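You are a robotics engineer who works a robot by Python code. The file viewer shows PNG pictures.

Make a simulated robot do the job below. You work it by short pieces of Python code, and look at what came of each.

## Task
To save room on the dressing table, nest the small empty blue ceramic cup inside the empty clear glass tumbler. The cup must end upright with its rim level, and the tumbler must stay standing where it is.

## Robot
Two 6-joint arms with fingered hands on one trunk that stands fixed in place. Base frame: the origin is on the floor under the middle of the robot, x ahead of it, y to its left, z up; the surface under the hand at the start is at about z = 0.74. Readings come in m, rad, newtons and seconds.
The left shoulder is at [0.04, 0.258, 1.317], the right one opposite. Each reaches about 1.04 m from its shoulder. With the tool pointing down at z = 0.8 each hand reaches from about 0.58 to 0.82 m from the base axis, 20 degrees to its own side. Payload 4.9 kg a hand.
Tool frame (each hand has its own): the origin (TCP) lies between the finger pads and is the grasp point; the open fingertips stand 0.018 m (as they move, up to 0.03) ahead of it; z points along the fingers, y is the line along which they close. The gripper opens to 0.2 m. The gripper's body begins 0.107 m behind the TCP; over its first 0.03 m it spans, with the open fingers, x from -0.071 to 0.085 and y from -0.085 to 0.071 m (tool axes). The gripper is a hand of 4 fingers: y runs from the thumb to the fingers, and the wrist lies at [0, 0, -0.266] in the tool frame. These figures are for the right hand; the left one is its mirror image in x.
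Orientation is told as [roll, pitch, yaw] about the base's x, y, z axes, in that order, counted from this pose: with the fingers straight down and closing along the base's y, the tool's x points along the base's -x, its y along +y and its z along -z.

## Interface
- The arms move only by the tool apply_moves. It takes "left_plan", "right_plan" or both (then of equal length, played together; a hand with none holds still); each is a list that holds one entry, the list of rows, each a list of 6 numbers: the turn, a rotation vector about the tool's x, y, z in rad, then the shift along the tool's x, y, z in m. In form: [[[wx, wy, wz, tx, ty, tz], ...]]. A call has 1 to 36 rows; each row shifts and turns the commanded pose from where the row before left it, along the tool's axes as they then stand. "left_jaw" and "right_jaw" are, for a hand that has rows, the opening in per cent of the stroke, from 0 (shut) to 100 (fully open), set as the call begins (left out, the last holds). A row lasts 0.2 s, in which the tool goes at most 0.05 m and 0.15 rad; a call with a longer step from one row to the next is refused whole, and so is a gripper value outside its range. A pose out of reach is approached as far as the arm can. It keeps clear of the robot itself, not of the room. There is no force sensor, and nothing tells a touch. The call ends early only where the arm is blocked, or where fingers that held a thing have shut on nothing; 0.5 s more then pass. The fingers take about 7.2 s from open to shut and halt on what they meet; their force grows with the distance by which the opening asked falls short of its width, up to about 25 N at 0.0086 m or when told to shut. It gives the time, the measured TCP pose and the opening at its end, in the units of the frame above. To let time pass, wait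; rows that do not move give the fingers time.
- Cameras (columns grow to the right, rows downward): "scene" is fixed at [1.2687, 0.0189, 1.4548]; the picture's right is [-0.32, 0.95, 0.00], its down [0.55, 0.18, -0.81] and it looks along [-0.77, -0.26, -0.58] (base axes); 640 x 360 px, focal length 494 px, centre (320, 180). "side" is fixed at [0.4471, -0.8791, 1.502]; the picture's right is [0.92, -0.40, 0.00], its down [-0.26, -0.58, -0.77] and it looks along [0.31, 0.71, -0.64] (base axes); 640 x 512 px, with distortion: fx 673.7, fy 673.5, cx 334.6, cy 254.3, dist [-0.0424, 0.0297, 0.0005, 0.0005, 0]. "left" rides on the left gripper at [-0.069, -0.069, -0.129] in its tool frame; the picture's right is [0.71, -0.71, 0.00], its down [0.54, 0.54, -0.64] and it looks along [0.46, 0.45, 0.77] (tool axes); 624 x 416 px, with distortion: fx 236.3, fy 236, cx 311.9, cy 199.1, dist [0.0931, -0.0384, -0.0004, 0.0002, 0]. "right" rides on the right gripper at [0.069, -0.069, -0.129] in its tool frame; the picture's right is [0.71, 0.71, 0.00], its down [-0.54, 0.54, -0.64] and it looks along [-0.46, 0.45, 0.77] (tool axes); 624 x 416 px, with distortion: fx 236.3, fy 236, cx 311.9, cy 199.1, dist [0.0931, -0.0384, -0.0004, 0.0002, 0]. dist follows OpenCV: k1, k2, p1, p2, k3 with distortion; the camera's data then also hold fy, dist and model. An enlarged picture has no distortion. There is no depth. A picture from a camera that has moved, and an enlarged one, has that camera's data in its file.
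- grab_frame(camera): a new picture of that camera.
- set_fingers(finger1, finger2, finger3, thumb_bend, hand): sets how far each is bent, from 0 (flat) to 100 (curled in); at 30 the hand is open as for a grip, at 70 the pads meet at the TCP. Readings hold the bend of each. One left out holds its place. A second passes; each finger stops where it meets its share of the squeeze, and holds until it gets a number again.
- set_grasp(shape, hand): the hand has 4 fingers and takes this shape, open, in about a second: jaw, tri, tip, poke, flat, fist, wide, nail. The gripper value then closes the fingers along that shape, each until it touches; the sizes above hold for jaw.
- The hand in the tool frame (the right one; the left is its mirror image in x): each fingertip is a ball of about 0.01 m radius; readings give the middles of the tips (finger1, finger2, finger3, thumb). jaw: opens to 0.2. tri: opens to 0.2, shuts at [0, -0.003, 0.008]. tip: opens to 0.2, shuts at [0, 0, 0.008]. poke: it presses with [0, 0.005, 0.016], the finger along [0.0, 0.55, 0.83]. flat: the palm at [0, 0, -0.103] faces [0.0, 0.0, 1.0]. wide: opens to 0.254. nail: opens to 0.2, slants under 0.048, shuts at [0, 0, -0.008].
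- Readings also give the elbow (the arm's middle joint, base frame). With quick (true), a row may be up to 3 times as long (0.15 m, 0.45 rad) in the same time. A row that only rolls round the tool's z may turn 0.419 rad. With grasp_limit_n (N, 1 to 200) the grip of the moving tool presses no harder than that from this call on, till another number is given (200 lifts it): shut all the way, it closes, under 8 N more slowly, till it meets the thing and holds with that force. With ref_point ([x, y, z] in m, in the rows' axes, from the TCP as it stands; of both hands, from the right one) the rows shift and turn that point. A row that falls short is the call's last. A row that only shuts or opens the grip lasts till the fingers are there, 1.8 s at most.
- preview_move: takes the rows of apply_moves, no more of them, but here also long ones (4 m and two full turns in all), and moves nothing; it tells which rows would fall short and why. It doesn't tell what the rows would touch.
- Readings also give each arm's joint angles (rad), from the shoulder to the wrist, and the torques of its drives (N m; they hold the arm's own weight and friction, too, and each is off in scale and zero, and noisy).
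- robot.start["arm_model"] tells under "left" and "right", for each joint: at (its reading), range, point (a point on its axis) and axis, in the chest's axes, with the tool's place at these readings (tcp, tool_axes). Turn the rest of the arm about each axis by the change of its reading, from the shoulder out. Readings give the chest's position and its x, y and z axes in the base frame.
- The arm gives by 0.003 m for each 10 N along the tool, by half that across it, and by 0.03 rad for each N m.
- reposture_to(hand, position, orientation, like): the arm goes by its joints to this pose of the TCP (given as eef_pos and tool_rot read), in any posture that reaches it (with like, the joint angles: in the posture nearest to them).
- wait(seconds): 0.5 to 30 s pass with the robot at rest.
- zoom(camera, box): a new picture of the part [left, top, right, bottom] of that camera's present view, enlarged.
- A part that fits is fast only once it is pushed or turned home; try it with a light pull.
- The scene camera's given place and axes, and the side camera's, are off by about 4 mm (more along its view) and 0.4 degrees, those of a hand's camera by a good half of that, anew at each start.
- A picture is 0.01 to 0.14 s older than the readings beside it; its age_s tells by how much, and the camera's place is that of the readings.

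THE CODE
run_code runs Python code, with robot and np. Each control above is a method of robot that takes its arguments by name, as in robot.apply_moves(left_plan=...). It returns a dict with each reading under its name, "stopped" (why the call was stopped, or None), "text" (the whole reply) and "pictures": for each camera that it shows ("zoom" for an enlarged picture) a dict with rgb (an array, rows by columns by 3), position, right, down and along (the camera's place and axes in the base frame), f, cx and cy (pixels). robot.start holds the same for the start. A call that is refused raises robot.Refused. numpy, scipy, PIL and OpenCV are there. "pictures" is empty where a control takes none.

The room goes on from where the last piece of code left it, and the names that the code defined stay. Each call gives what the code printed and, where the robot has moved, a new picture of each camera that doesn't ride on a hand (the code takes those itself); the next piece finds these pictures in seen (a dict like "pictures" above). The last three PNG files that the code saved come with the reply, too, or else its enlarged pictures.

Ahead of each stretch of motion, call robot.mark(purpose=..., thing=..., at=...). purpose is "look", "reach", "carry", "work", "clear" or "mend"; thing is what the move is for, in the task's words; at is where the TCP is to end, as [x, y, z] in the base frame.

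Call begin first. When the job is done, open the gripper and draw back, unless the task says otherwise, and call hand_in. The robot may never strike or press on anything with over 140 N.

Request:
begin()

```text
The code runs in /workdir/runs/start0.
time: 0.0
left_eef_pos: [0.7311, 0.0959, 1.0326]
left_tool_rot: [0.002, -0.002, -0.364]
left_width: 0.1996
left_shape: jaw
left_bend: [30.0, 30.0, 30.0, 30.0]
left_fingertips: [[-0.1104, 0.0007, 0.0077], [0.0003, 0.1095, 0.0083], [0.1103, -0.0001, 0.0084], [0.0003, -0.1099, 0.0077]]
left_joint angles: [1.018, -0.265, 0.0, 0.988, 1.004, -2.71, 2.527]
left_joint torques: [47.9, -5.69, -1.72, 16.05, 0.15, 0.41, 0.49]
left_elbow: [0.3656, 0.1613, 1.1553]
right_eef_pos: [0.4739, -0.5378, 1.0951]
right_tool_rot: [0.0, 0.001, -0.36]
right_width: 0.1999
right_shape: jaw
right_bend: [30.0, 30.0, 30.0, 30.0]
right_fingertips: [[0.1083, 0.0008, 0.0079], [-0.0007, 0.1088, 0.0081], [-0.109, -0.0009, 0.0076], [-0.0002, -0.1106, 0.0078]]
right_joint angles: [-0.124, 1.901, 0.0, 1.847, -1.772, 1.628, 1.709]
right_joint torques: [13.93, 21.26, 0.9, -3.06, -0.06, 0.12, 0.12]
right_elbow: [0.0847, -0.6114, 1.4309]
chest position: [-0.0009, -0.0002, 1.317]
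chest axes: [[1.0, 0.0, 0.0], [0.0, 1.0, 0.0], [0.0, 0.0, 1.0]]
at 0 s; pictures: scene, side
```

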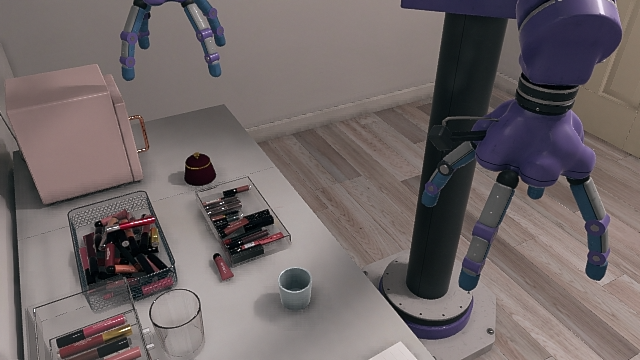

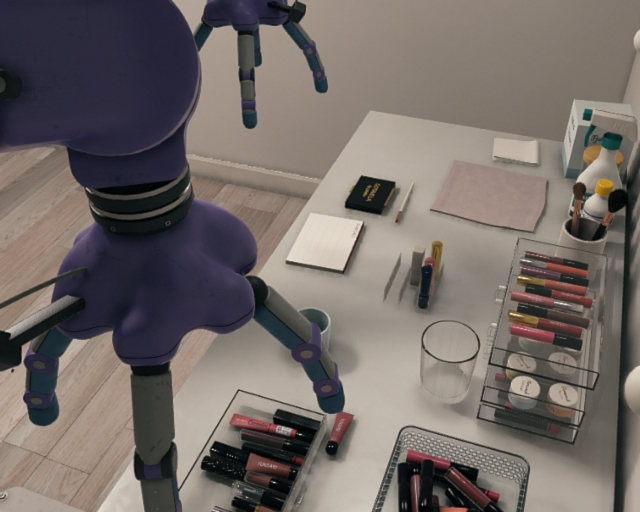

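```python
print(robot.start.keys())
print(robot.start['arm_model'])
for k,v in robot.start['pictures'].items():
    print(k,{a:b for a,b in v.items() if a!='rgb'})
z1=robot.zoom(camera='scene',box=[255,255,335,320])
z2=robot.zoom(camera='scene',box=[130,275,230,360])
z3=robot.zoom(camera='side',box=[395,305,505,415])
for z in (z1,z2,z3):
    print({a:(b if a!='rgb' else b.shape) for a,b in z['pictures']['zoom'].items()})
```

```text
dict_keys(['stopped', 'text', 'time', 'left_eef_pos', 'left_tool_rot', 'left_width', 'left_shape', 'left_bend', 'left_fingertips', 'left_joint angles', 'left_joint torques', 'left_elbow', 'right_eef_pos', 'right_tool_rot', 'right_width', 'right_shape', 'right_bend', 'right_fingertips', 'right_joint angles', 'right_joint torques', 'right_elbow', 'chest position', 'chest axes', 'pictures', 'arm_model'])
{'left': {'at': [1.01788, -0.26459, 0.0, 0.98873, 1.00426, -2.71032, 2.52759], 'range': [[-1.15192, 2.96706], [-0.40143, 2.56563], [0.0, 0.0], [0.03491, 2.51327], [-2.86234, 2.86234], [-2.86234, 2.86234], [-3.00197, 3.00197]], 'point': [[0.04, 0.1816, 0.0], [0.04, 0.2581, 0.0], [0.132, 0.2288, -0.0567], [0.3637, 0.1605, -0.1612], [0.4901, 0.135, -0.1354], [0.7309, 0.0961, -0.0185], [0.731, 0.0962, -0.0735]], 'axis': [[0.0, -1.0, 0.0], [0.5251, 0.0, 0.851], [0.0, 0.0, 0.0], [-0.2226, -0.9652, 0.1373], [-0.8902, 0.1438, -0.4322], [-0.8391, -0.217, 0.4988], [-0.0015, -0.0006, 1.0]], 'slides': [False, False, False, False, False, False, False], 'tcp': [0.7313, 0.0963, -0.2842], 'tool_axes': [[-0.9355, 0.3532, -0.0011], [0.3532, 0.9355, 0.0011], [0.0015, 0.0006, -1.0]]}, 'right': {'at': [-0.12427, 1.90101, 0.0, 1.84569, -1.77203, 1.62892, 1.70938], 'range': [[-1.15192, 2.96706], [-0.40143, 2.56563], [0.0, 0.0], [0.03491, 2.51327], [-2.86234, 2.86234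], [-2.86234, 2.86234], [-3.00197, 3.00197]], 'point': [[0.04, -0.1817, 0.0], [0.04, -0.2581, 0.0], [0.0445, -0.364, 0.036], [0.0875, -0.6111, 0.116], [0.2178, -0.6082, 0.0988], [0.4732, -0.5388, 0.0429], [0.4732, -0.5387, -0.0121]], 'axis': [[0.0, -1.0, 0.0], [-0.9923, 0.0, 0.1239], [0.0, 0.0, 0.0], [0.1172, 0.3243, 0.9387], [0.9441, 0.2568, -0.2066], [0.1905, 0.8448, -0.5001], [0.0, 0.0001, -1.0]], 'slides': [False, False, False, False, False, False, False], 'tcp': [0.4732, -0.5387, -0.2228], 'tool_axes': [[-0.9358, 0.3527, 0.0], [0.3527, 0.9358, 0.0001], [0.0, 0.0001, -1.0]]}}
scene {'position': array([1.2687, 0.0189, 1.4548]), 'right': array([-0.3168,  0.9485,  0.    ]), 'down': array([ 0.5531,  0.1847, -0.8124]), 'along': array([-0.7706, -0.2574, -0.5831]), 'f': 494.5, 'cx': 320.0, 'cy': 180.0, 'age_s': 0.099}
right {'position': array([ 0.3816, -0.5777,  1.2241]), 'right': array([-4.131e-01,  9.106e-01,  6.000e-04]), 'down': array([0.6976, 0.316 , 0.6431]), 'along': array([ 0.5855,  0.2661, -0.7658]), 'f': 236.3, 'cx': 311.9, 'cy': 199.1, 'fy': 236.0, 'dist': array([ 0.0931, -0.0384, -0.0004,  0.0002,  0.    ]), 'model': 'radial', 'age_s': 0.095}
left {'position': array([0.7722, 0.0055, 1.1614]), 'right': array([-0.9115, -0.4114, -0.0028]), 'down': array([-0.317 ,  0.698 ,  0.6421]), 'along': array([-0.2621,  0.5862, -0.7666]), 'f': 236.3, 'cx': 311.9, 'cy': 199.1, 'fy': 236.0, 'dist': array([ 0.0931, -0.0384, -0.0004,  0.0002,  0.    ]), 'model': 'radial', 'age_s': 0.103}
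side {'position': array([ 0.4471, -0.8791,  1.502 ]), 'right': array([ 0.916 , -0.4012,  0.    ]), 'down': array([-0.255 , -0.5822, -0.772 ]), 'along': array([ 0.3098,  0.7071, -0.6356]), 'f': 673.7, 'cx': 334.6, 'cy': 254.3, 'fy': 673.5, 'dist': array([-0.0424,  0.0297,  0.0005,  0.0005,  0.    ]), 'model': 'radial', 'age_s': 0.11}
{'position': array([1.2687, 0.0189, 1.4548]), 'right': array([-0.3168,  0.9485,  0.    ]), 'down': array([ 0.5531,  0.1847, -0.8124]), 'along': array([-0.7706, -0.2574, -0.5831]), 'f': 2739.0, 'cx': 458.5, 'cy': -415.4, 'age_s': 0.099, 'rgb': (360, 640, 3)}
{'position': array([1.2687, 0.0189, 1.4548]), 'right': array([-0.3168,  0.9485,  0.    ]), 'down': array([ 0.5531,  0.1847, -0.8124]), 'along': array([-0.7706, -0.2574, -0.5831]), 'f': 2094.5, 'cx': 912.9, 'cy': -402.4, 'age_s': 0.099, 'rgb': (360, 640, 3)}
{'position': array([ 0.4471, -0.8791,  1.502 ]), 'right': array([ 0.916 , -0.4012,  0.    ]), 'down': array([-0.255 , -0.5822, -0.772 ]), 'along': array([ 0.3098,  0.7071, -0.6356]), 'f': 3114.7, 'cx': -215.3, 'cy': -234.5, 'age_s': 0.11, 'rgb': (512, 640, 3)}
at 0 s; pictures: 002_zoom.png, 003_zoom.png, 004_zoom.png
```

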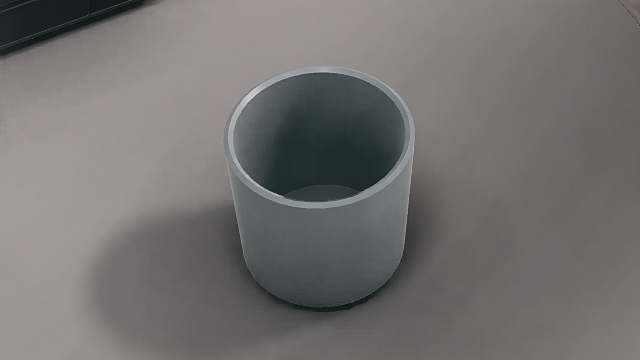

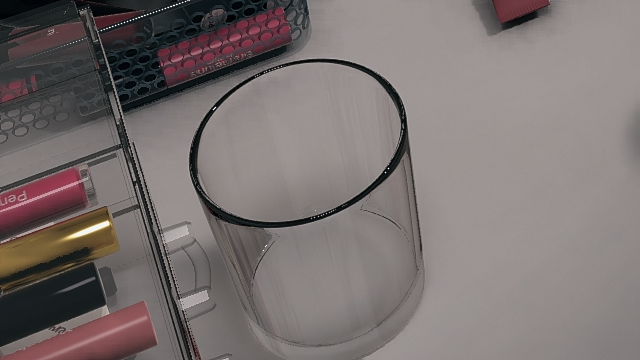

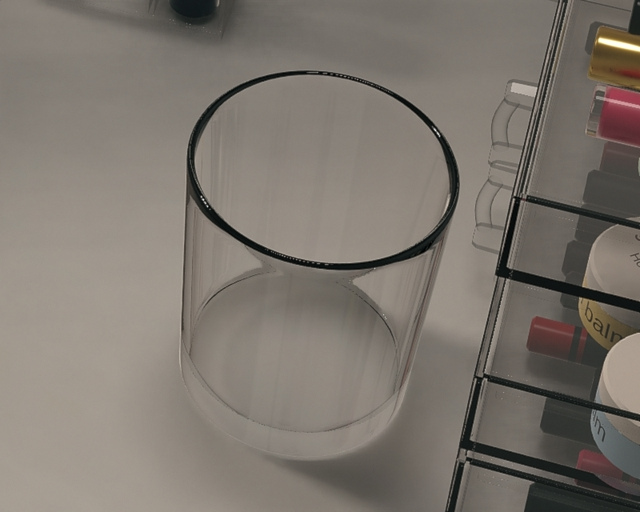

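```python
from PIL import Image
import cv2
z4=robot.zoom(camera='side',box=[265,285,375,395])
for k in ('left','right'):
    Image.fromarray(robot.start['pictures'][k]['rgb']).resize((1248,832),Image.LANCZOS).save(f'{k}0.png')
Image.fromarray(z4['pictures']['zoom']['rgb']).save('z4.png')
```

```text
at 0 s; pictures: left0.png, right0.png, z4.png
```

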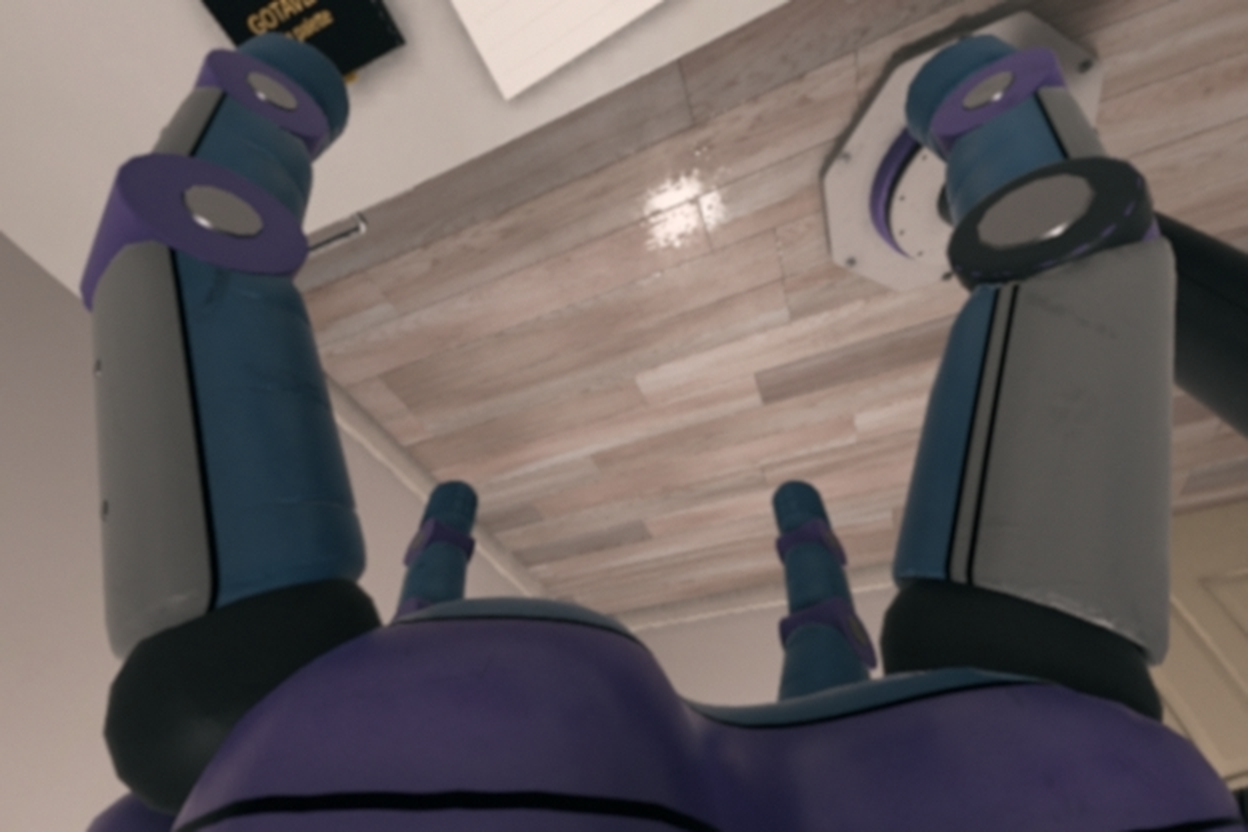

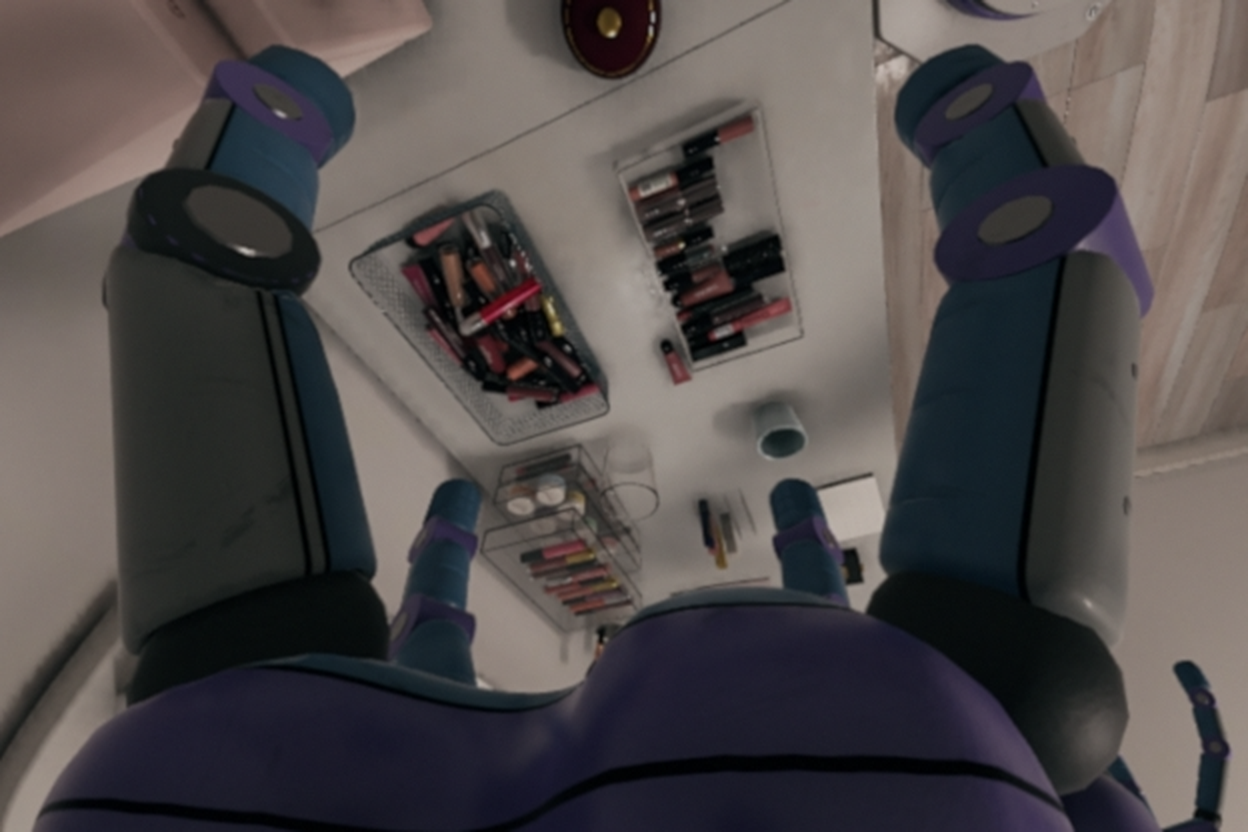

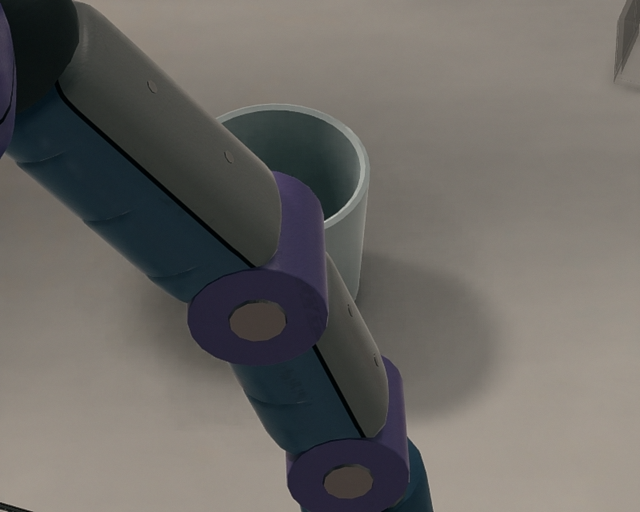

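```python
z5=robot.zoom(camera='right',box=[338,180,442,250])
z6=robot.zoom(camera='right',box=[265,205,369,275])
z7=robot.zoom(camera='scene',box=[125,300,235,360])
for z in (z5,z6,z7):
    print({a:(b if a!='rgb' else b.shape) for a,b in z['pictures']['zoom'].items()})
```

```text
{'position': array([ 0.3816, -0.5777,  1.2241]), 'right': array([-4.131e-01,  9.106e-01,  6.000e-04]), 'down': array([0.6976, 0.316 , 0.6431]), 'along': array([ 0.5855,  0.2661, -0.7658]), 'f': 1399.9, 'cx': -141.1, 'cy': 113.2, 'age_s': 0.095, 'rgb': (414, 624, 3)}
{'position': array([ 0.3816, -0.5777,  1.2241]), 'right': array([-4.131e-01,  9.106e-01,  6.000e-04]), 'down': array([0.6976, 0.316 , 0.6431]), 'along': array([ 0.5855,  0.2661, -0.7658]), 'f': 1407.1, 'cx': 282.0, 'cy': -34.9, 'age_s': 0.095, 'rgb': (414, 624, 3)}
{'position': array([1.2687, 0.0189, 1.4548]), 'right': array([-0.3168,  0.9485,  0.    ]), 'down': array([ 0.5531,  0.1847, -0.8124]), 'along': array([-0.7706, -0.2574, -0.5831]), 'f': 2877.4, 'cx': 1134.5, 'cy': -687.3, 'age_s': 0.099, 'rgb': (360, 640, 3)}
at 0 s; pictures: 006_zoom.png, 007_zoom.png, 008_zoom.png
```

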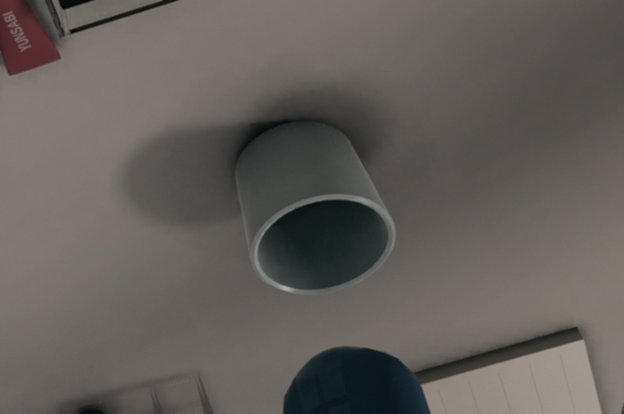

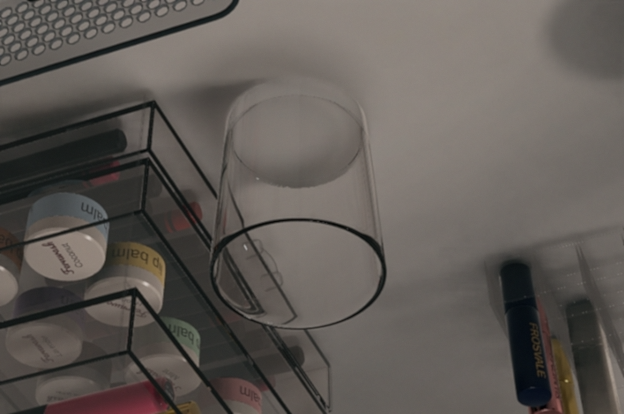

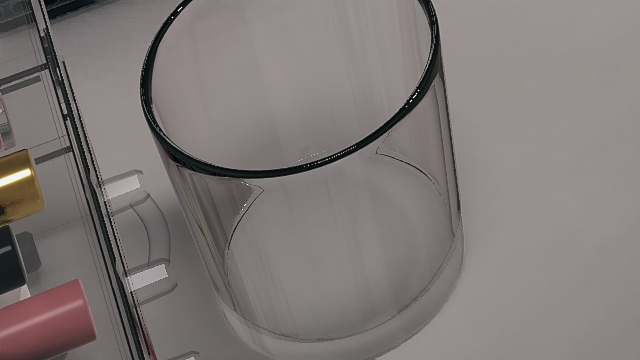

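```python
from scipy.optimize import least_squares
from scipy.spatial.transform import Rotation as Rot
Z=lambda z:z['pictures']['zoom']
def proj(c,P):
    P=np.atleast_2d(P)-c['position']
    x=P@c['right']/(P@c['along']); y=P@c['down']/(P@c['along'])
    if 'dist' in c:
        k1,k2,p1,p2,k3=c['dist']; r2=x*x+y*y; s=1+k1*r2+k2*r2**2+k3*r2**3
        x,y=x*s+2*p1*x*y+p2*(r2+2*x*x), y*s+p1*(r2+2*y*y)+2*p2*x*y
    return np.c_[c['cx']+c['f']*x, c['cy']+c.get('fy',c['f'])*y]
def ray(c,uv):
    uv=np.atleast_2d(np.array(uv,float))
    x=(uv[:,0]-c['cx'])/c['f']; y=(uv[:,1]-c['cy'])/c.get('fy',c['f'])
    if 'dist' in c:
        K=np.array([[c['f'],0,c['cx']],[0,c['fy'],c['cy']],[0,0,1]])
        xy=cv2.undistortPoints(uv.reshape(-1,1,2),K,np.array(c['dist'])).reshape(-1,2); x,y=xy.T
    return x[:,None]*c['right']+y[:,None]*c['down']+c['along']
def onz(c,uv,z):
    d=ray(c,uv); t=(z-c['position'][2])/d[:,2]
    return c['position']+t[:,None]*d
def circ(x,y,z,r,n=200):
    a=np.linspace(0,2*np.pi,n); return np.c_[x+r*np.cos(a),y+r*np.sin(a),np.full(n,z)]
def fitc(obs,p0):
    def res(p):
        return np.concatenate([np.linalg.norm(onz(c,uv,p[2])[:,:2]-p[:2],axis=1)-p[3] for c,uv in obs])
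    s=least_squares(res,p0); return s.x,np.abs(s.fun).max()
def fitz(c,uv,z):
    P=onz(c,uv,z)[:,:2]
    s=least_squares(lambda p:np.linalg.norm(P-p[:2],axis=1)-p[2],[*P.mean(0),0.03]); return s.x
cup_obs=[(Z(z1),[(224,138),(415,132),(322,66),(318,208),(250,89),(390,86),(252,187),(388,185)]),
         (Z(z4),[(218,118),(275,103),(370,165),(330,228),(340,121)]),
         (Z(z5),[(250,253),(395,235),(328,194),(312,294)])]
tum_obs=[(Z(z2),[(190,168),(408,122),(318,58),(275,227),(230,90),(380,180)]),
         (Z(z3),[(187,160),(460,182),(318,70),(335,270),(230,232),(425,113)]),
         (Z(z6),[(210,270),(386,270),(300,218),(298,329)])]
print(fitc(cup_obs,[0.5,-0.2,0.8,0.03])); print(fitc(tum_obs,[0.7,-0.3,0.83,0.04]))
for z in (0.79,0.8,0.81):
    print(z,[fitz(c,uv,z).round(4) for c,uv in cup_obs])
for z in (0.82,0.83,0.84):
    print(z,[fitz(c,uv,z).round(4) for c,uv in tum_obs])
```

```text
(array([ 0.69721255, -0.21786199,  0.79313695,  0.03073021]), np.float64(0.005122506444895286))
(array([ 0.84567832, -0.36345499,  0.83040775,  0.03983358]), np.float64(0.004415358974767504))
0.79 [array([ 0.6954, -0.2201,  0.031 ]), array([ 0.6977, -0.2167,  0.0309]), array([ 0.6986, -0.2099,  0.0313])]
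0.8 [array([ 0.704 , -0.2165,  0.0305]), array([ 0.6941, -0.226 ,  0.0304]), array([ 0.6913, -0.2184,  0.0306])]
0.81 [array([ 0.7126, -0.2129,  0.0301]), array([ 0.6906, -0.2353,  0.03  ]), array([ 0.684 , -0.2268,  0.0298])]
0.82 [array([ 0.8404, -0.3715,  0.0405]), array([ 0.8511, -0.3568,  0.0404]), array([ 0.8576, -0.3534,  0.0407])]
0.83 [array([ 0.8472, -0.3653,  0.0399]), array([ 0.8451, -0.3645,  0.0398]), array([ 0.8459, -0.359 ,  0.0397])]
0.84 [array([ 0.8539, -0.3592,  0.0393]), array([ 0.8392, -0.3721,  0.0392]), array([ 0.8341, -0.3645,  0.0387])]
at 0 s; pictures: none, as the robot has not moved
```

```python
a=robot.zoom(camera='scene',box=[400,110,640,300])
b=robot.zoom(camera='side',box=[180,0,350,136])
c=robot.zoom(camera='scene',box=[100,0,250,90])
# bases
for z in (0.73,0.735,0.74,0.745):
    print(z,'cup base',np.linalg.norm(onz(Z(z1),[(322,307),(322,312),(260,285),(385,283)],z)[:,:2]-fitz(*cup_obs[0],0.795)[:2],axis=1).round(4),
      np.linalg.norm(onz(Z(z5),[(300,121),(260,133)],z)[:,:2]-fitz(*cup_obs[2],0.795)[:2],axis=1).round(4),
      'tumbler base',np.linalg.norm(onz(Z(z3),[(300,461),(215,432),(375,437)],z)[:,:2]-fitz(*tum_obs[1],0.831)[:2],axis=1).round(4))
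for z in (0.74,0.745,0.75,0.755):
    print(z,fitz(Z(z3),[(191,345),(397,345),(305,432),(230,411),(365,415),(215,293),(250,277),(370,302)],z).round(4),fitz(*tum_obs[1],0.831).round(4),
     fitz(Z(z7),[(226,265),(453,225),(330,342),(260,327),(410,309),(410,167)],z).round(4),fitz(*tum_obs[0],0.831).round(4))
```

```text
0.73 cup base [0.0162 0.0182 0.0228 0.021 ] [0.0161 0.0166] tumbler base [0.0282 0.0299 0.0311]
0.735 cup base [0.0203 0.0223 0.024  0.0227] [0.0201 0.0206] tumbler base [0.0321 0.033  0.0328]
0.74 cup base [0.0244 0.0265 0.0258 0.025 ] [0.0243 0.0249] tumbler base [0.036  0.0363 0.0349]
0.745 cup base [0.0285 0.0306 0.0282 0.0278] [0.0287 0.0293] tumbler base [0.0399 0.0397 0.0374]
0.74 [ 0.8492 -0.3595  0.0323] [ 0.8445 -0.3652  0.0397] [ 0.8436 -0.3686  0.0322] [ 0.8479 -0.3647  0.0398]
0.745 [ 0.8466 -0.3629  0.0321] [ 0.8445 -0.3652  0.0397] [ 0.8466 -0.3659  0.032 ] [ 0.8479 -0.3647  0.0398]
0.75 [ 0.8439 -0.3663  0.0319] [ 0.8445 -0.3652  0.0397] [ 0.8496 -0.3632  0.0318] [ 0.8479 -0.3647  0.0398]
0.755 [ 0.8413 -0.3697  0.0317] [ 0.8445 -0.3652  0.0397] [ 0.8526 -0.3605  0.0316] [ 0.8479 -0.3647  0.0398]
at 0 s; pictures: 009_zoom.png, 010_zoom.png, 011_zoom.png
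```

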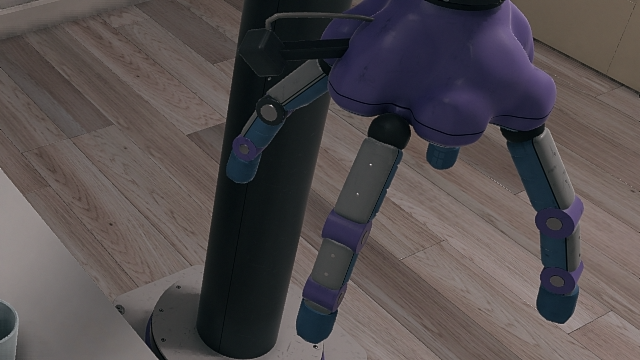

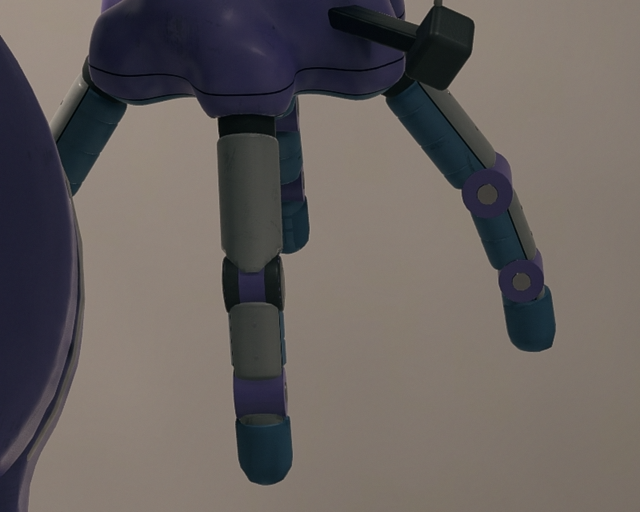

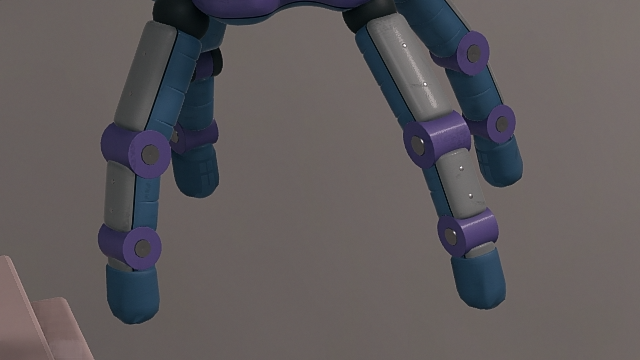

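```python
R0=np.diag([-1.,1,-1])
def toolR(rpy): return Rot.from_euler('xyz',rpy).as_matrix()@R0
st=robot.start
RL=toolR(st['left_tool_rot']);pL=np.array(st['left_eef_pos'])
RR=toolR(st['right_tool_rot']);pR=np.array(st['right_eef_pos'])
print(RR)
def onplane(c,uv,R,p,ax,off=0):
    o=R.T@(c['position']-p); d=ray(c,uv)@R
    t=(off-o[ax])/d[:,ax]; return o+t[:,None]*d
print(onplane(Z(b),[(487,194),(521,281),(405,85)],RL,pL,1,-0.0115).round(4))
print(onplane(Z(b),[(531,326),(531,351),(506,326),(555,322),(503,303),(551,296)],RL,pL,1,0).round(4))
print(proj(Z(b),pL+np.array(st['left_fingertips'])@RL.T))
print(proj(Z(c),pR+np.array(st['right_fingertips'])@RR.T))
print(onplane(Z(c),[(150,154),(142,247)],RR,pR,0,-0.0115).round(4))
print(onplane(Z(c),[(418,146),(450,237)],RR,pR,1,-0.0115).round(4))
print(onplane(Z(c),[(474,53),(502,124)],RR,pR,0,-0.0115).round(4))
print(onplane(Z(z4),[(258,321),(348,481),(188,315),(327,315),(287,475),(409,475)],RR,pR,1,-0.0115).round(4))
d=robot.zoom(camera='side',box=[200,260,400,420])
```

```text
[[-9.35896356e-01  3.52274233e-01 -9.35896668e-04]
 [ 3.52274057e-01  9.35896824e-01  3.52274175e-04]
 [ 9.99999833e-04  0.00000000e+00 -9.99999500e-01]]
[[-0.092  -0.0115 -0.0529]
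 [-0.1054 -0.0115 -0.0142]
 [-0.0602 -0.0115 -0.0991]]
[[-0.1097  0.      0.0119]
 [-0.1095  0.      0.0237]
 [-0.0988  0.      0.0116]
 [-0.1202  0.      0.0103]
 [-0.0978  0.      0.0009]
 [-0.1185  0.     -0.0018]]
[[532.63457514 316.21258721]
 [287.30910272 220.06059603]
 [ 20.62946164 330.479254  ]
 [264.35900402 445.04454584]]
[[504.87785838 162.3329191 ]
 [483.96432926 280.00294203]
 [141.68742736 292.33537392]
 [202.07290994 171.88218712]]
[[-0.0115 -0.1376  0.0013]
 [-0.0115 -0.1674  0.0598]]
[[ 0.0637 -0.0115 -0.0104]
 [ 0.0757 -0.0115  0.0418]]
[[-0.0115  0.1355 -0.1036]
 [-0.0115  0.1482 -0.0763]]
[[-0.0925 -0.0115 -0.0564]
 [-0.1057 -0.0115 -0.0185]
 [-0.0821 -0.0115 -0.0583]
 [-0.1028 -0.0115 -0.0571]
 [-0.0961 -0.0115 -0.0206]
 [-0.1153 -0.0115 -0.0194]]
at 0 s; pictures: 012_zoom.png
```

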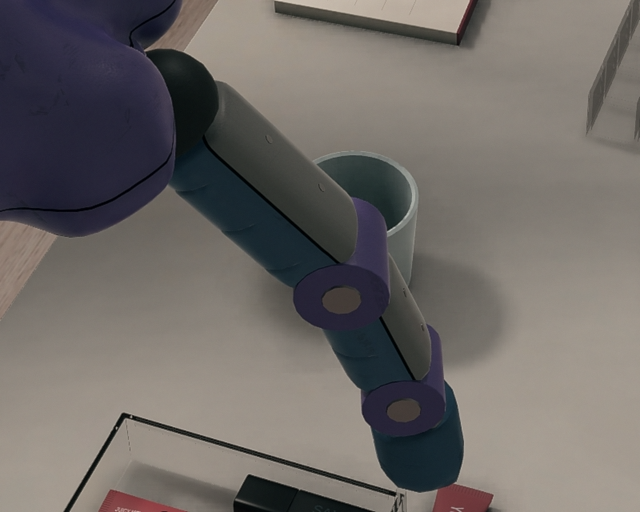

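```python
am=st['arm_model']['right']; chest=np.array(st['chest position'])
def fk(q):
    p=np.array(am['tcp']); R=np.array(am['tool_axes']).T
    for i in range(6,-1,-1):
        ax=np.array(am['axis'][i])
        if not ax.any(): continue
        Q=Rot.from_rotvec(ax/np.linalg.norm(ax)*(q[i]-am['at'][i])).as_matrix(); o=np.array(am['point'][i])
        p=o+Q@(p-o); R=Q@R
    return p+chest,R
idx=[0,1,3,4,5,6]; lo=np.array(am['range'])[idx,0]; hi=np.array(am['range'])[idx,1]
def ik(p,R,q0):
    def res(x):
        q=np.zeros(7); q[idx]=x; pp,RRr=fk(q)
        return np.r_[pp-p,0.3*Rot.from_matrix(RRr@R.T).as_rotvec()]
    s=least_squares(res,np.clip(np.array(q0)[idx],lo+1e-4,hi-1e-4),bounds=(lo,hi)); q=np.zeros(7); q[idx]=s.x
    return q,np.linalg.norm(s.fun)
def handR(az,al,phi=np.pi/4):
    # az: azimuth toward which the fingers lean; phi=pi/4: bisector of finger2 and finger3 points along az
    Rz=Rot.from_euler('z',az-phi).as_matrix()@R0
    v=np.array([-np.sin(az),np.cos(az),0])
    return Rot.from_rotvec(-al*v).as_matrix()@Rz
def rows_to(p0,Ra,poses):
    rows=[]
    for p,R in poses:
        rows.append([*Rot.from_matrix(Ra.T@R).as_rotvec(),*(Ra.T@(p-p0))]); p0,Ra=p,R
    return [[float(x) for x in r] for r in rows]
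G=np.array([-0.0125,0.0125,0.013])
q0=st['right_joint angles']
for al in (10,14,16,18,20,22,25):
    R=handR(np.radians(-7.5),np.radians(al))
    for name,P in (('cup',[0.697,-0.218,0.785]),('over',[0.846,-0.364,0.895]),('in',[0.846,-0.364,0.79])):
        p=np.array(P)-R@G
        q,e=ik(p,R,q0); print(al,name,q.round(2),round(e,4))
R=handR(np.radians(-7.5),np.radians(20)); print(R)
print(robot.preview_move(right_plan=[rows_to(pR,RR,[(np.array(P)-R@G,R) for P in ([0.697,-0.218,0.86],[0.697,-0.218,0.785],[0.697,-0.218,0.895],[0.846,-0.364,0.895],[0.846,-0.364,0.79])])])['text'])
```

```text
10 cup [-1.01  2.57  0.    1.9  -0.99 -0.17  3.  ] 0.2106
10 over [-1.    2.57  0.    1.44  0.19  0.42  1.55] 0.1894
10 in [-1.15  2.57  0.    1.4   0.56  0.37  1.2 ] 0.2127
14 cup [-1.02  2.57  0.    1.89 -0.98 -0.21  3.  ] 0.205
14 over [-1.    2.57  0.    1.46  0.32  0.35  1.45] 0.1814
14 in [-1.11  2.57  0.    1.58 -1.03 -0.17  3.  ] 0.2149
16 cup [-1.03  2.57  0.    1.88 -0.97 -0.24  3.  ] 0.2026
16 over [-0.94  2.57  0.    1.65 -1.07 -0.06  3.  ] 0.1867
16 in [-1.12  2.57  0.    1.58 -1.02 -0.19  3.  ] 0.2103
18 cup [-1.03  2.57  0.    1.89 -0.9  -0.27  2.93] 0.2005
18 over [-0.95  2.57  0.    1.64 -1.06 -0.08  3.  ] 0.1816
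18 in [-1.13  2.57  0.    1.57 -1.01 -0.22  3.  ] 0.2059
20 cup [-1.04  2.57  0.    1.89 -0.81 -0.3   2.85] 0.1986
20 over [-0.96  2.57  0.    1.64 -1.06 -0.1   3.  ] 0.1767
20 in [-1.14  2.57  0.    1.56 -1.   -0.24  3.  ] 0.2018
22 cup [-1.05  2.57  0.    1.9  -0.74 -0.34  2.79] 0.1969
22 over [-0.97  2.57  0.    1.63 -1.05 -0.12  3.  ] 0.172
22 in [-1.14  2.57  0.    1.56 -1.   -0.26  3.  ] 0.198
25 cup [-1.06  2.57  0.    1.91 -0.66 -0.39  2.72] 0.1945
25 over [-0.98  2.57  0.    1.62 -1.04 -0.15  3.  ] 0.1656
25 in [-1.15  2.57  0.    1.55 -0.98 -0.29  3.  ] 0.1928
[[-0.5664825   0.75107441  0.33909411]
 [ 0.78778721  0.61432756 -0.04464259]
 [-0.24184476  0.24184476 -0.93969262]]
right hand would fall short: row 1, 2, 3, 4, 5 (row 1: joint 2 at its end (1 is at the shoulder); short by 0.264 m and 0.384 rad; another posture of the arm reaches the last pose)
right fingertips at the last pose, as now bent (base frame): [[0.766, -0.277, 0.761], [0.909, -0.296, 0.814], [0.889, -0.449, 0.814], [0.745, -0.43, 0.761]]
at 0 s; pictures: scene, side
```

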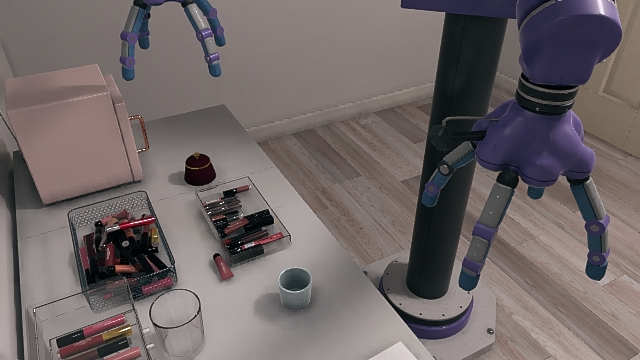

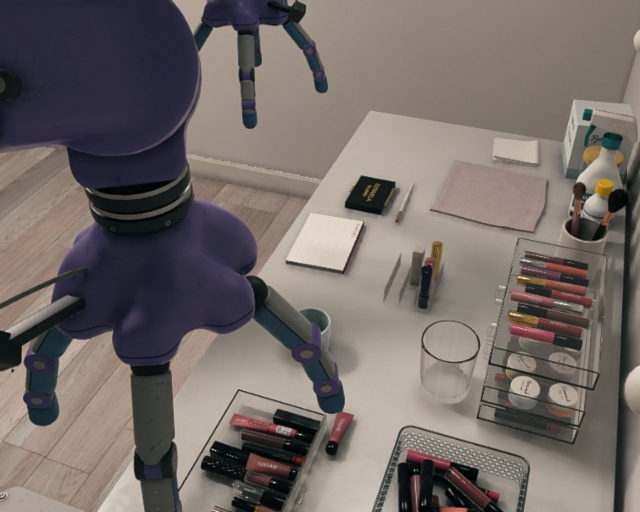

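```python
rng=np.random.default_rng(0)
def allik(p,R,n=40):
    out=[];best=9
    for _ in range(n):
        q0=np.zeros(7); q0[idx]=rng.uniform(lo,hi)
        q,e=ik(p,R,q0); best=min(best,e)
        if e<1e-4 and not any(np.abs(q-o).max()<0.05 for o in out): out.append(q)
    return sorted(out,key=lambda q:(round(q[0],2),q[4])),best
print('start'); 
for q in allik(pR,RR)[0]: print('   ',q.round(2))
for al in (14,18,22,26):
    R=handR(np.radians(-7.5),np.radians(al))
    for name,P in (('cup',[0.697,-0.218,0.785]),('in',[0.846,-0.364,0.79])):
        p=np.array(P)-R@G
        s,bst=allik(p,R,25); print(al,name,round(bst,4))
        for q in s: print('   ',q.round(2))
```

```text
start
    [-0.14  1.93  0.    1.84 -1.74  1.61  1.71]
    [-0.14  1.92  0.    1.84  2.36 -1.61 -0.47]
    [ 0.34  1.22  0.    1.84  2.42 -2.64  0.17]
14 cup 0.0
    [ 0.42 -0.11  0.    1.39  0.47 -1.9  -0.03]
    [ 0.42 -0.11  0.    1.39  2.39  1.9   1.89]
14 in 0.0006
18 cup 0.0
    [ 0.36 -0.12  0.    1.45  0.41 -1.81 -0.08]
    [ 0.36 -0.12  0.    1.45  2.42  1.81  1.93]
18 in 0.0
    [ 0.92  0.13  0.    0.55  0.46 -1.38 -0.37]
    [0.92 0.13 0.   0.55 2.82 1.38 1.99]
22 cup 0.0
    [ 0.31 -0.13  0.    1.5   0.34 -1.72 -0.12]
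    [ 0.31 -0.13  0.    1.5   2.44  1.72  1.97]
22 in 0.0
    [ 0.82  0.13  0.    0.71  0.46 -1.36 -0.37]
    [0.82 0.13 0.   0.71 2.83 1.36 2.01]
26 cup 0.0
    [ 0.26 -0.14  0.    1.54  0.28 -1.61 -0.17]
    [ 0.26 -0.14  0.    1.54  2.46  1.62  2.01]
26 in 0.0
    [ 0.74  0.13  0.    0.82  0.44 -1.31 -0.37]
    [0.74 0.13 0.   0.82 2.85 1.31 2.03]
at 0 s; pictures: none, as the robot has not moved
```

```python
qs=np.array(st['right_joint angles'])
R=handR(np.radians(-7.5),np.radians(22))
for zz in (0.88,0.95):
  p=np.array([0.697,-0.218,zz])-R@G
  for qe in allik(p,R,25)[0]:
    print(zz,qe.round(2))
    for s in np.linspace(0,1,9):
        pp,Rr=fk(qs+(qe-qs)*s); dl=(p-pR)/np.linalg.norm(p-pR); t=np.clip((pp-pR)@dl,0,np.linalg.norm(p-pR))
        print('   ',pp.round(3),Rr[:,2].round(2),round(np.linalg.norm(pp-pR-t*dl),3))
SC=st['pictures']['scene'];SD=st['pictures']['side'];RC=st['pictures']['right']
def tri(obs):
    A=np.zeros((3,3));B=np.zeros(3)
    for c,uv in obs:
        d=ray(c,uv)[0]; d/=np.linalg.norm(d); M=np.eye(3)-np.outer(d,d); A+=M;B+=M@c['position']
    return np.linalg.solve(A,B)
print('fridge base',onz(SC,[(142,181),(45,203)],0.742).round(3))
for z in (0.95,1.0,1.05): print('fridge top',onz(SC,[(97,65),(107,92),(5,80),(8,112)],z).round(3).tolist())
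print('tray',tri([(SC,(291,236)),(SD,(239,391))]).round(3),tri([(SC,(229,255)),(SD,(326,415))]).round(3))
print('tube',onz(SD,[(346,414),(330,452)],0.748).round(3))
print('organizer',tri([(SD,(489,366)),(RC,(287,254))]).round(3),tri([(SD,(479,401)),(RC,(290,227))]).round(3))
print('edge',onz(SC,[(226,105),(435,358)],0.742).round(3))
```

```text
0.88 [ 0.38 -0.15  0.    1.65  0.47 -2.02 -0.01]
    [ 0.472 -0.538  1.094] [ 0.  0. -1.] 0.002
    [ 0.57  -0.459  1.093] [ 0.39  0.39 -0.83] 0.068
    [ 0.66  -0.421  1.154] [ 0.73  0.56 -0.4 ] 0.176
    [ 0.722 -0.452  1.219] [0.92 0.38 0.05] 0.265
    [ 0.751 -0.524  1.222] [ 0.97 -0.03  0.24] 0.295
    [ 0.757 -0.567  1.14 ] [ 0.91 -0.41  0.07] 0.274
    [ 0.748 -0.524  1.015] [ 0.78 -0.52 -0.33] 0.225
    [ 0.722 -0.39   0.916] [ 0.6  -0.35 -0.72] 0.136
    [ 0.676 -0.215  0.885] [ 0.37 -0.05 -0.93] 0.0
0.88 [ 0.38 -0.15  0.    1.65  2.27  2.02  1.79]
    [ 0.472 -0.538  1.094] [ 0.  0. -1.] 0.002
    [ 0.451 -0.382  1.12 ] [-0.06  0.68 -0.73] 0.13
    [ 0.444 -0.304  1.247] [-0.09  1.   -0.05] 0.267
    [ 0.44  -0.356  1.382] [-0.14  0.74  0.66] 0.341
    [ 0.444 -0.502  1.419] [-0.18  0.05  0.98] 0.327
    [ 0.477 -0.636  1.316] [-0.15 -0.67  0.73] 0.242
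    [ 0.545 -0.649  1.119] [ 0.02 -1.    0.06] 0.134
    [ 0.626 -0.494  0.94 ] [ 0.24 -0.74 -0.63] 0.132
    [ 0.676 -0.215  0.885] [ 0.37 -0.05 -0.93] 0.0
0.95 [ 0.46 -0.16  0.    1.72  0.59 -2.25  0.11]
    [ 0.472 -0.538  1.094] [ 0.  0. -1.] 0.002
    [ 0.576 -0.453  1.101] [ 0.42  0.4  -0.81] 0.064
    [ 0.668 -0.414  1.178] [ 0.76  0.56 -0.34] 0.18
    [ 0.726 -0.453  1.257] [0.93 0.34 0.13] 0.279
    [ 0.749 -0.532  1.261] [ 0.95 -0.11  0.29] 0.31
    [ 0.753 -0.573  1.176] [ 0.88 -0.47  0.06] 0.281
    [ 0.746 -0.518  1.054] [ 0.76 -0.54 -0.37] 0.22
    [ 0.721 -0.379  0.969] [ 0.58 -0.33 -0.74] 0.128
    [ 0.676 -0.215  0.955] [ 0.37 -0.05 -0.93] 0.0
0.95 [ 0.46 -0.16  0.    1.72  2.12  2.25  1.63]
    [ 0.472 -0.538  1.094] [ 0.  0. -1.] 0.002
    [ 0.445 -0.38   1.122] [-0.08  0.68 -0.73] 0.127
    [ 0.429 -0.299  1.253] [-0.14  0.99 -0.06] 0.266
    [ 0.413 -0.347  1.391] [-0.24  0.74  0.63] 0.357
    [ 0.409 -0.49   1.435] [-0.33  0.05  0.94] 0.349
    [ 0.443 -0.624  1.341] [-0.29 -0.67  0.69] 0.262
    [ 0.522 -0.639  1.158] [-0.08 -1.    0.02] 0.128
    [ 0.619 -0.487  0.995] [ 0.2  -0.74 -0.64] 0.11
    [ 0.676 -0.215  0.955] [ 0.37 -0.05 -0.93] 0.0
fridge base [[ 0.47  -0.711  0.742]
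 [ 0.616 -0.872  0.742]]
fridge top [[0.3, -0.914, 0.95], [0.425, -0.786, 0.95], [0.448, -1.065, 0.95], [0.576, -0.925, 0.95]]
fridge top [[0.396, -0.821, 1.0], [0.509, -0.706, 1.0], [0.53, -0.957, 1.0], [0.645, -0.831, 1.0]]
fridge top [[0.492, -0.729, 1.05], [0.592, -0.626, 1.05], [0.611, -0.85, 1.05], [0.713, -0.738, 1.05]]
tray [ 0.565 -0.279  0.766] [ 0.659 -0.371  0.772]
tube [[ 0.691 -0.362  0.748]
 [ 0.647 -0.409  0.748]]
organizer [ 0.858 -0.433  0.849] [ 0.861 -0.427  0.76 ]
edge [[ 0.038 -0.703  0.742]
 [ 0.743  0.043  0.742]]
at 0 s; pictures: none, as the robot has not moved
```

```python
Rg=handR(np.radians(-7.5),np.radians(22))
robot.mark(purpose='reach',thing='small blue ceramic cup',at=[float(x) for x in np.array([0.697,-0.218,0.785])-Rg@G])
r=robot.set_fingers(finger1=52,finger2=68,finger3=68,thumb_bend=52,hand='right')
print(r['text'])
f1=robot.zoom(camera='scene',box=[100,0,250,90])
f2=robot.zoom(camera='side',box=[20,270,320,510])
f3=robot.grab_frame(camera='right')
print(f3['text'])
Image.fromarray(Z(f1)['rgb']).save('a.png');Image.fromarray(Z(f2)['rgb']).save('b.png');Image.fromarray(f3['pictures']['right']['rgb']).resize((1248,832),Image.LANCZOS).save('c.png')
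```

```text
time: 1.4
left_eef_pos: [0.7311, 0.0959, 1.0326]
left_tool_rot: [0.002, -0.002, -0.364]
left_width: 0.1996
left_shape: jaw
left_bend: [30.0, 30.0, 30.0, 30.0]
left_fingertips: [[-0.1104, 0.0007, 0.0077], [0.0003, 0.1095, 0.0083], [0.1103, -0.0001, 0.0084], [0.0003, -0.1099, 0.0077]]
left_joint angles: [1.018, -0.265, 0.0, 0.988, 1.004, -2.71, 2.527]
left_joint torques: [48.08, -5.83, -1.45, 16.35, 0.12, 0.43, 0.44]
left_elbow: [0.3664, 0.161, 1.1568]
right_eef_pos: [0.4739, -0.5378, 1.0951]
right_tool_rot: [0.0, 0.001, -0.36]
right_width: 0.0801
right_shape: fingers
right_bend: [46.0, 48.0, 48.0, 52.0]
right_fingertips: [[0.0679, 0.0007, 0.0142], [0.0005, 0.0618, 0.0159], [-0.0622, -0.0003, 0.0155], [-0.0004, -0.0668, 0.0134]]
right_joint angles: [-0.124, 1.901, 0.0, 1.847, -1.772, 1.628, 1.709]
right_joint torques: [14.26, 21.42, 0.76, -3.68, -0.02, 0.15, 0.07]
right_elbow: [0.0867, -0.6129, 1.4301]
chest position: [-0.0009, -0.0002, 1.317]
chest axes: [[1.0, 0.0, 0.0], [0.0, 1.0, 0.0], [0.0, 0.0, 1.0]]
taken
at 1 s; pictures: scene, side, a.png, b.png, c.png
```

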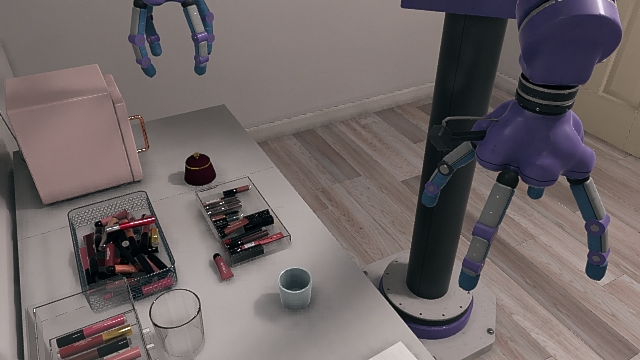

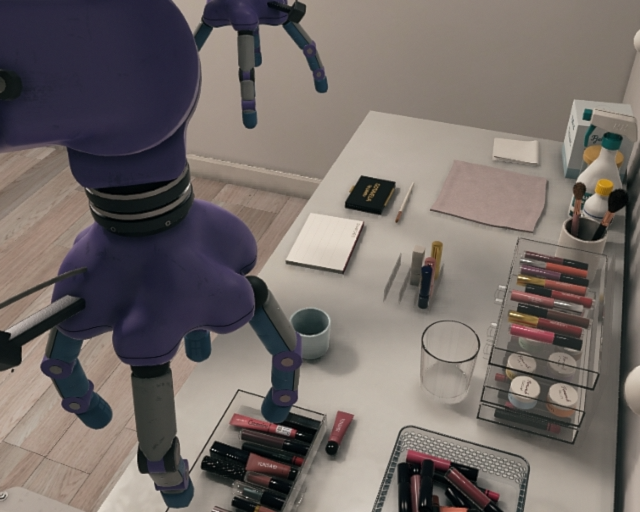

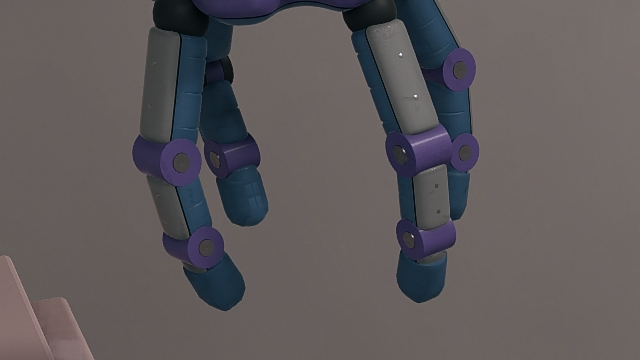

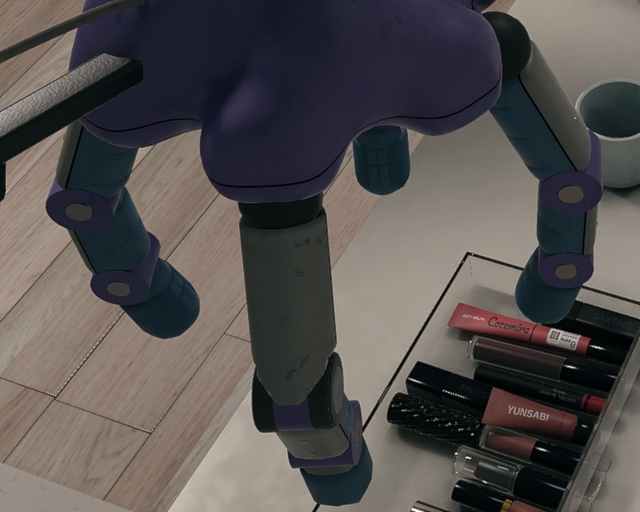

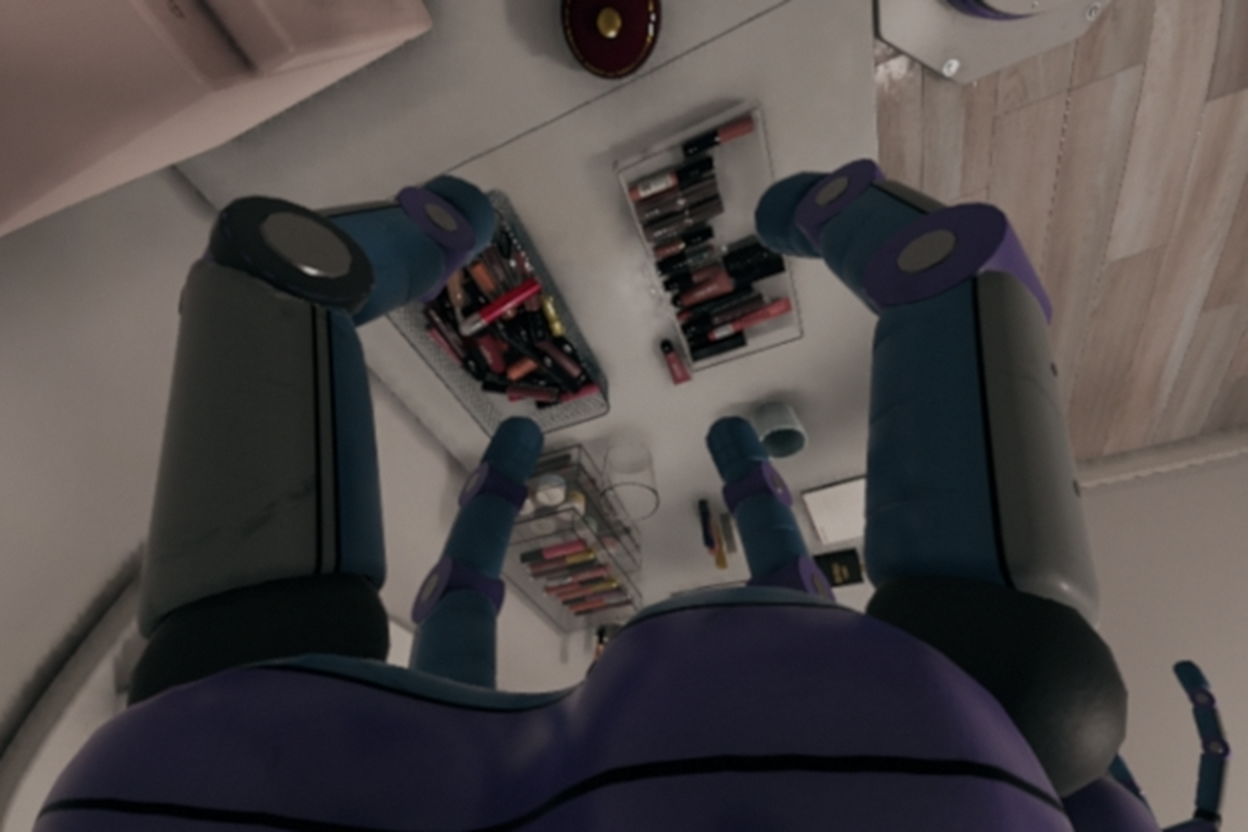

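```python
f1=robot.zoom(camera='scene',box=[100,0,250,90])
f2=robot.zoom(camera='side',box=[20,270,320,510])
f3=robot.grab_frame(camera='right')
print(f3.keys())
pv=robot.preview_move(right_plan=[[[0,0,0,0,0,0]]]);print(pv['text'],pv.keys())
Image.fromarray(Z(f1)['rgb']).save('a.png');Image.fromarray(Z(f2)['rgb']).save('b.png');Image.fromarray(f3['pictures']['right']['rgb']).resize((1248,832),Image.LANCZOS).save('c.png')
```

```text
dict_keys(['stopped', 'text', 'taken', 'pictures'])
every row is in reach
right fingertips at the last pose, as now bent (base frame): [[0.41, -0.515, 1.08], [0.495, -0.482, 1.078], [0.53, -0.56, 1.078], [0.45, -0.6, 1.081]] dict_keys(['stopped', 'text', 'every row is in reach', 'right fingertips at the last pose, as now bent (base frame)', 'pictures'])
at 1 s; pictures: scene, side, a.png, b.png, c.png
```

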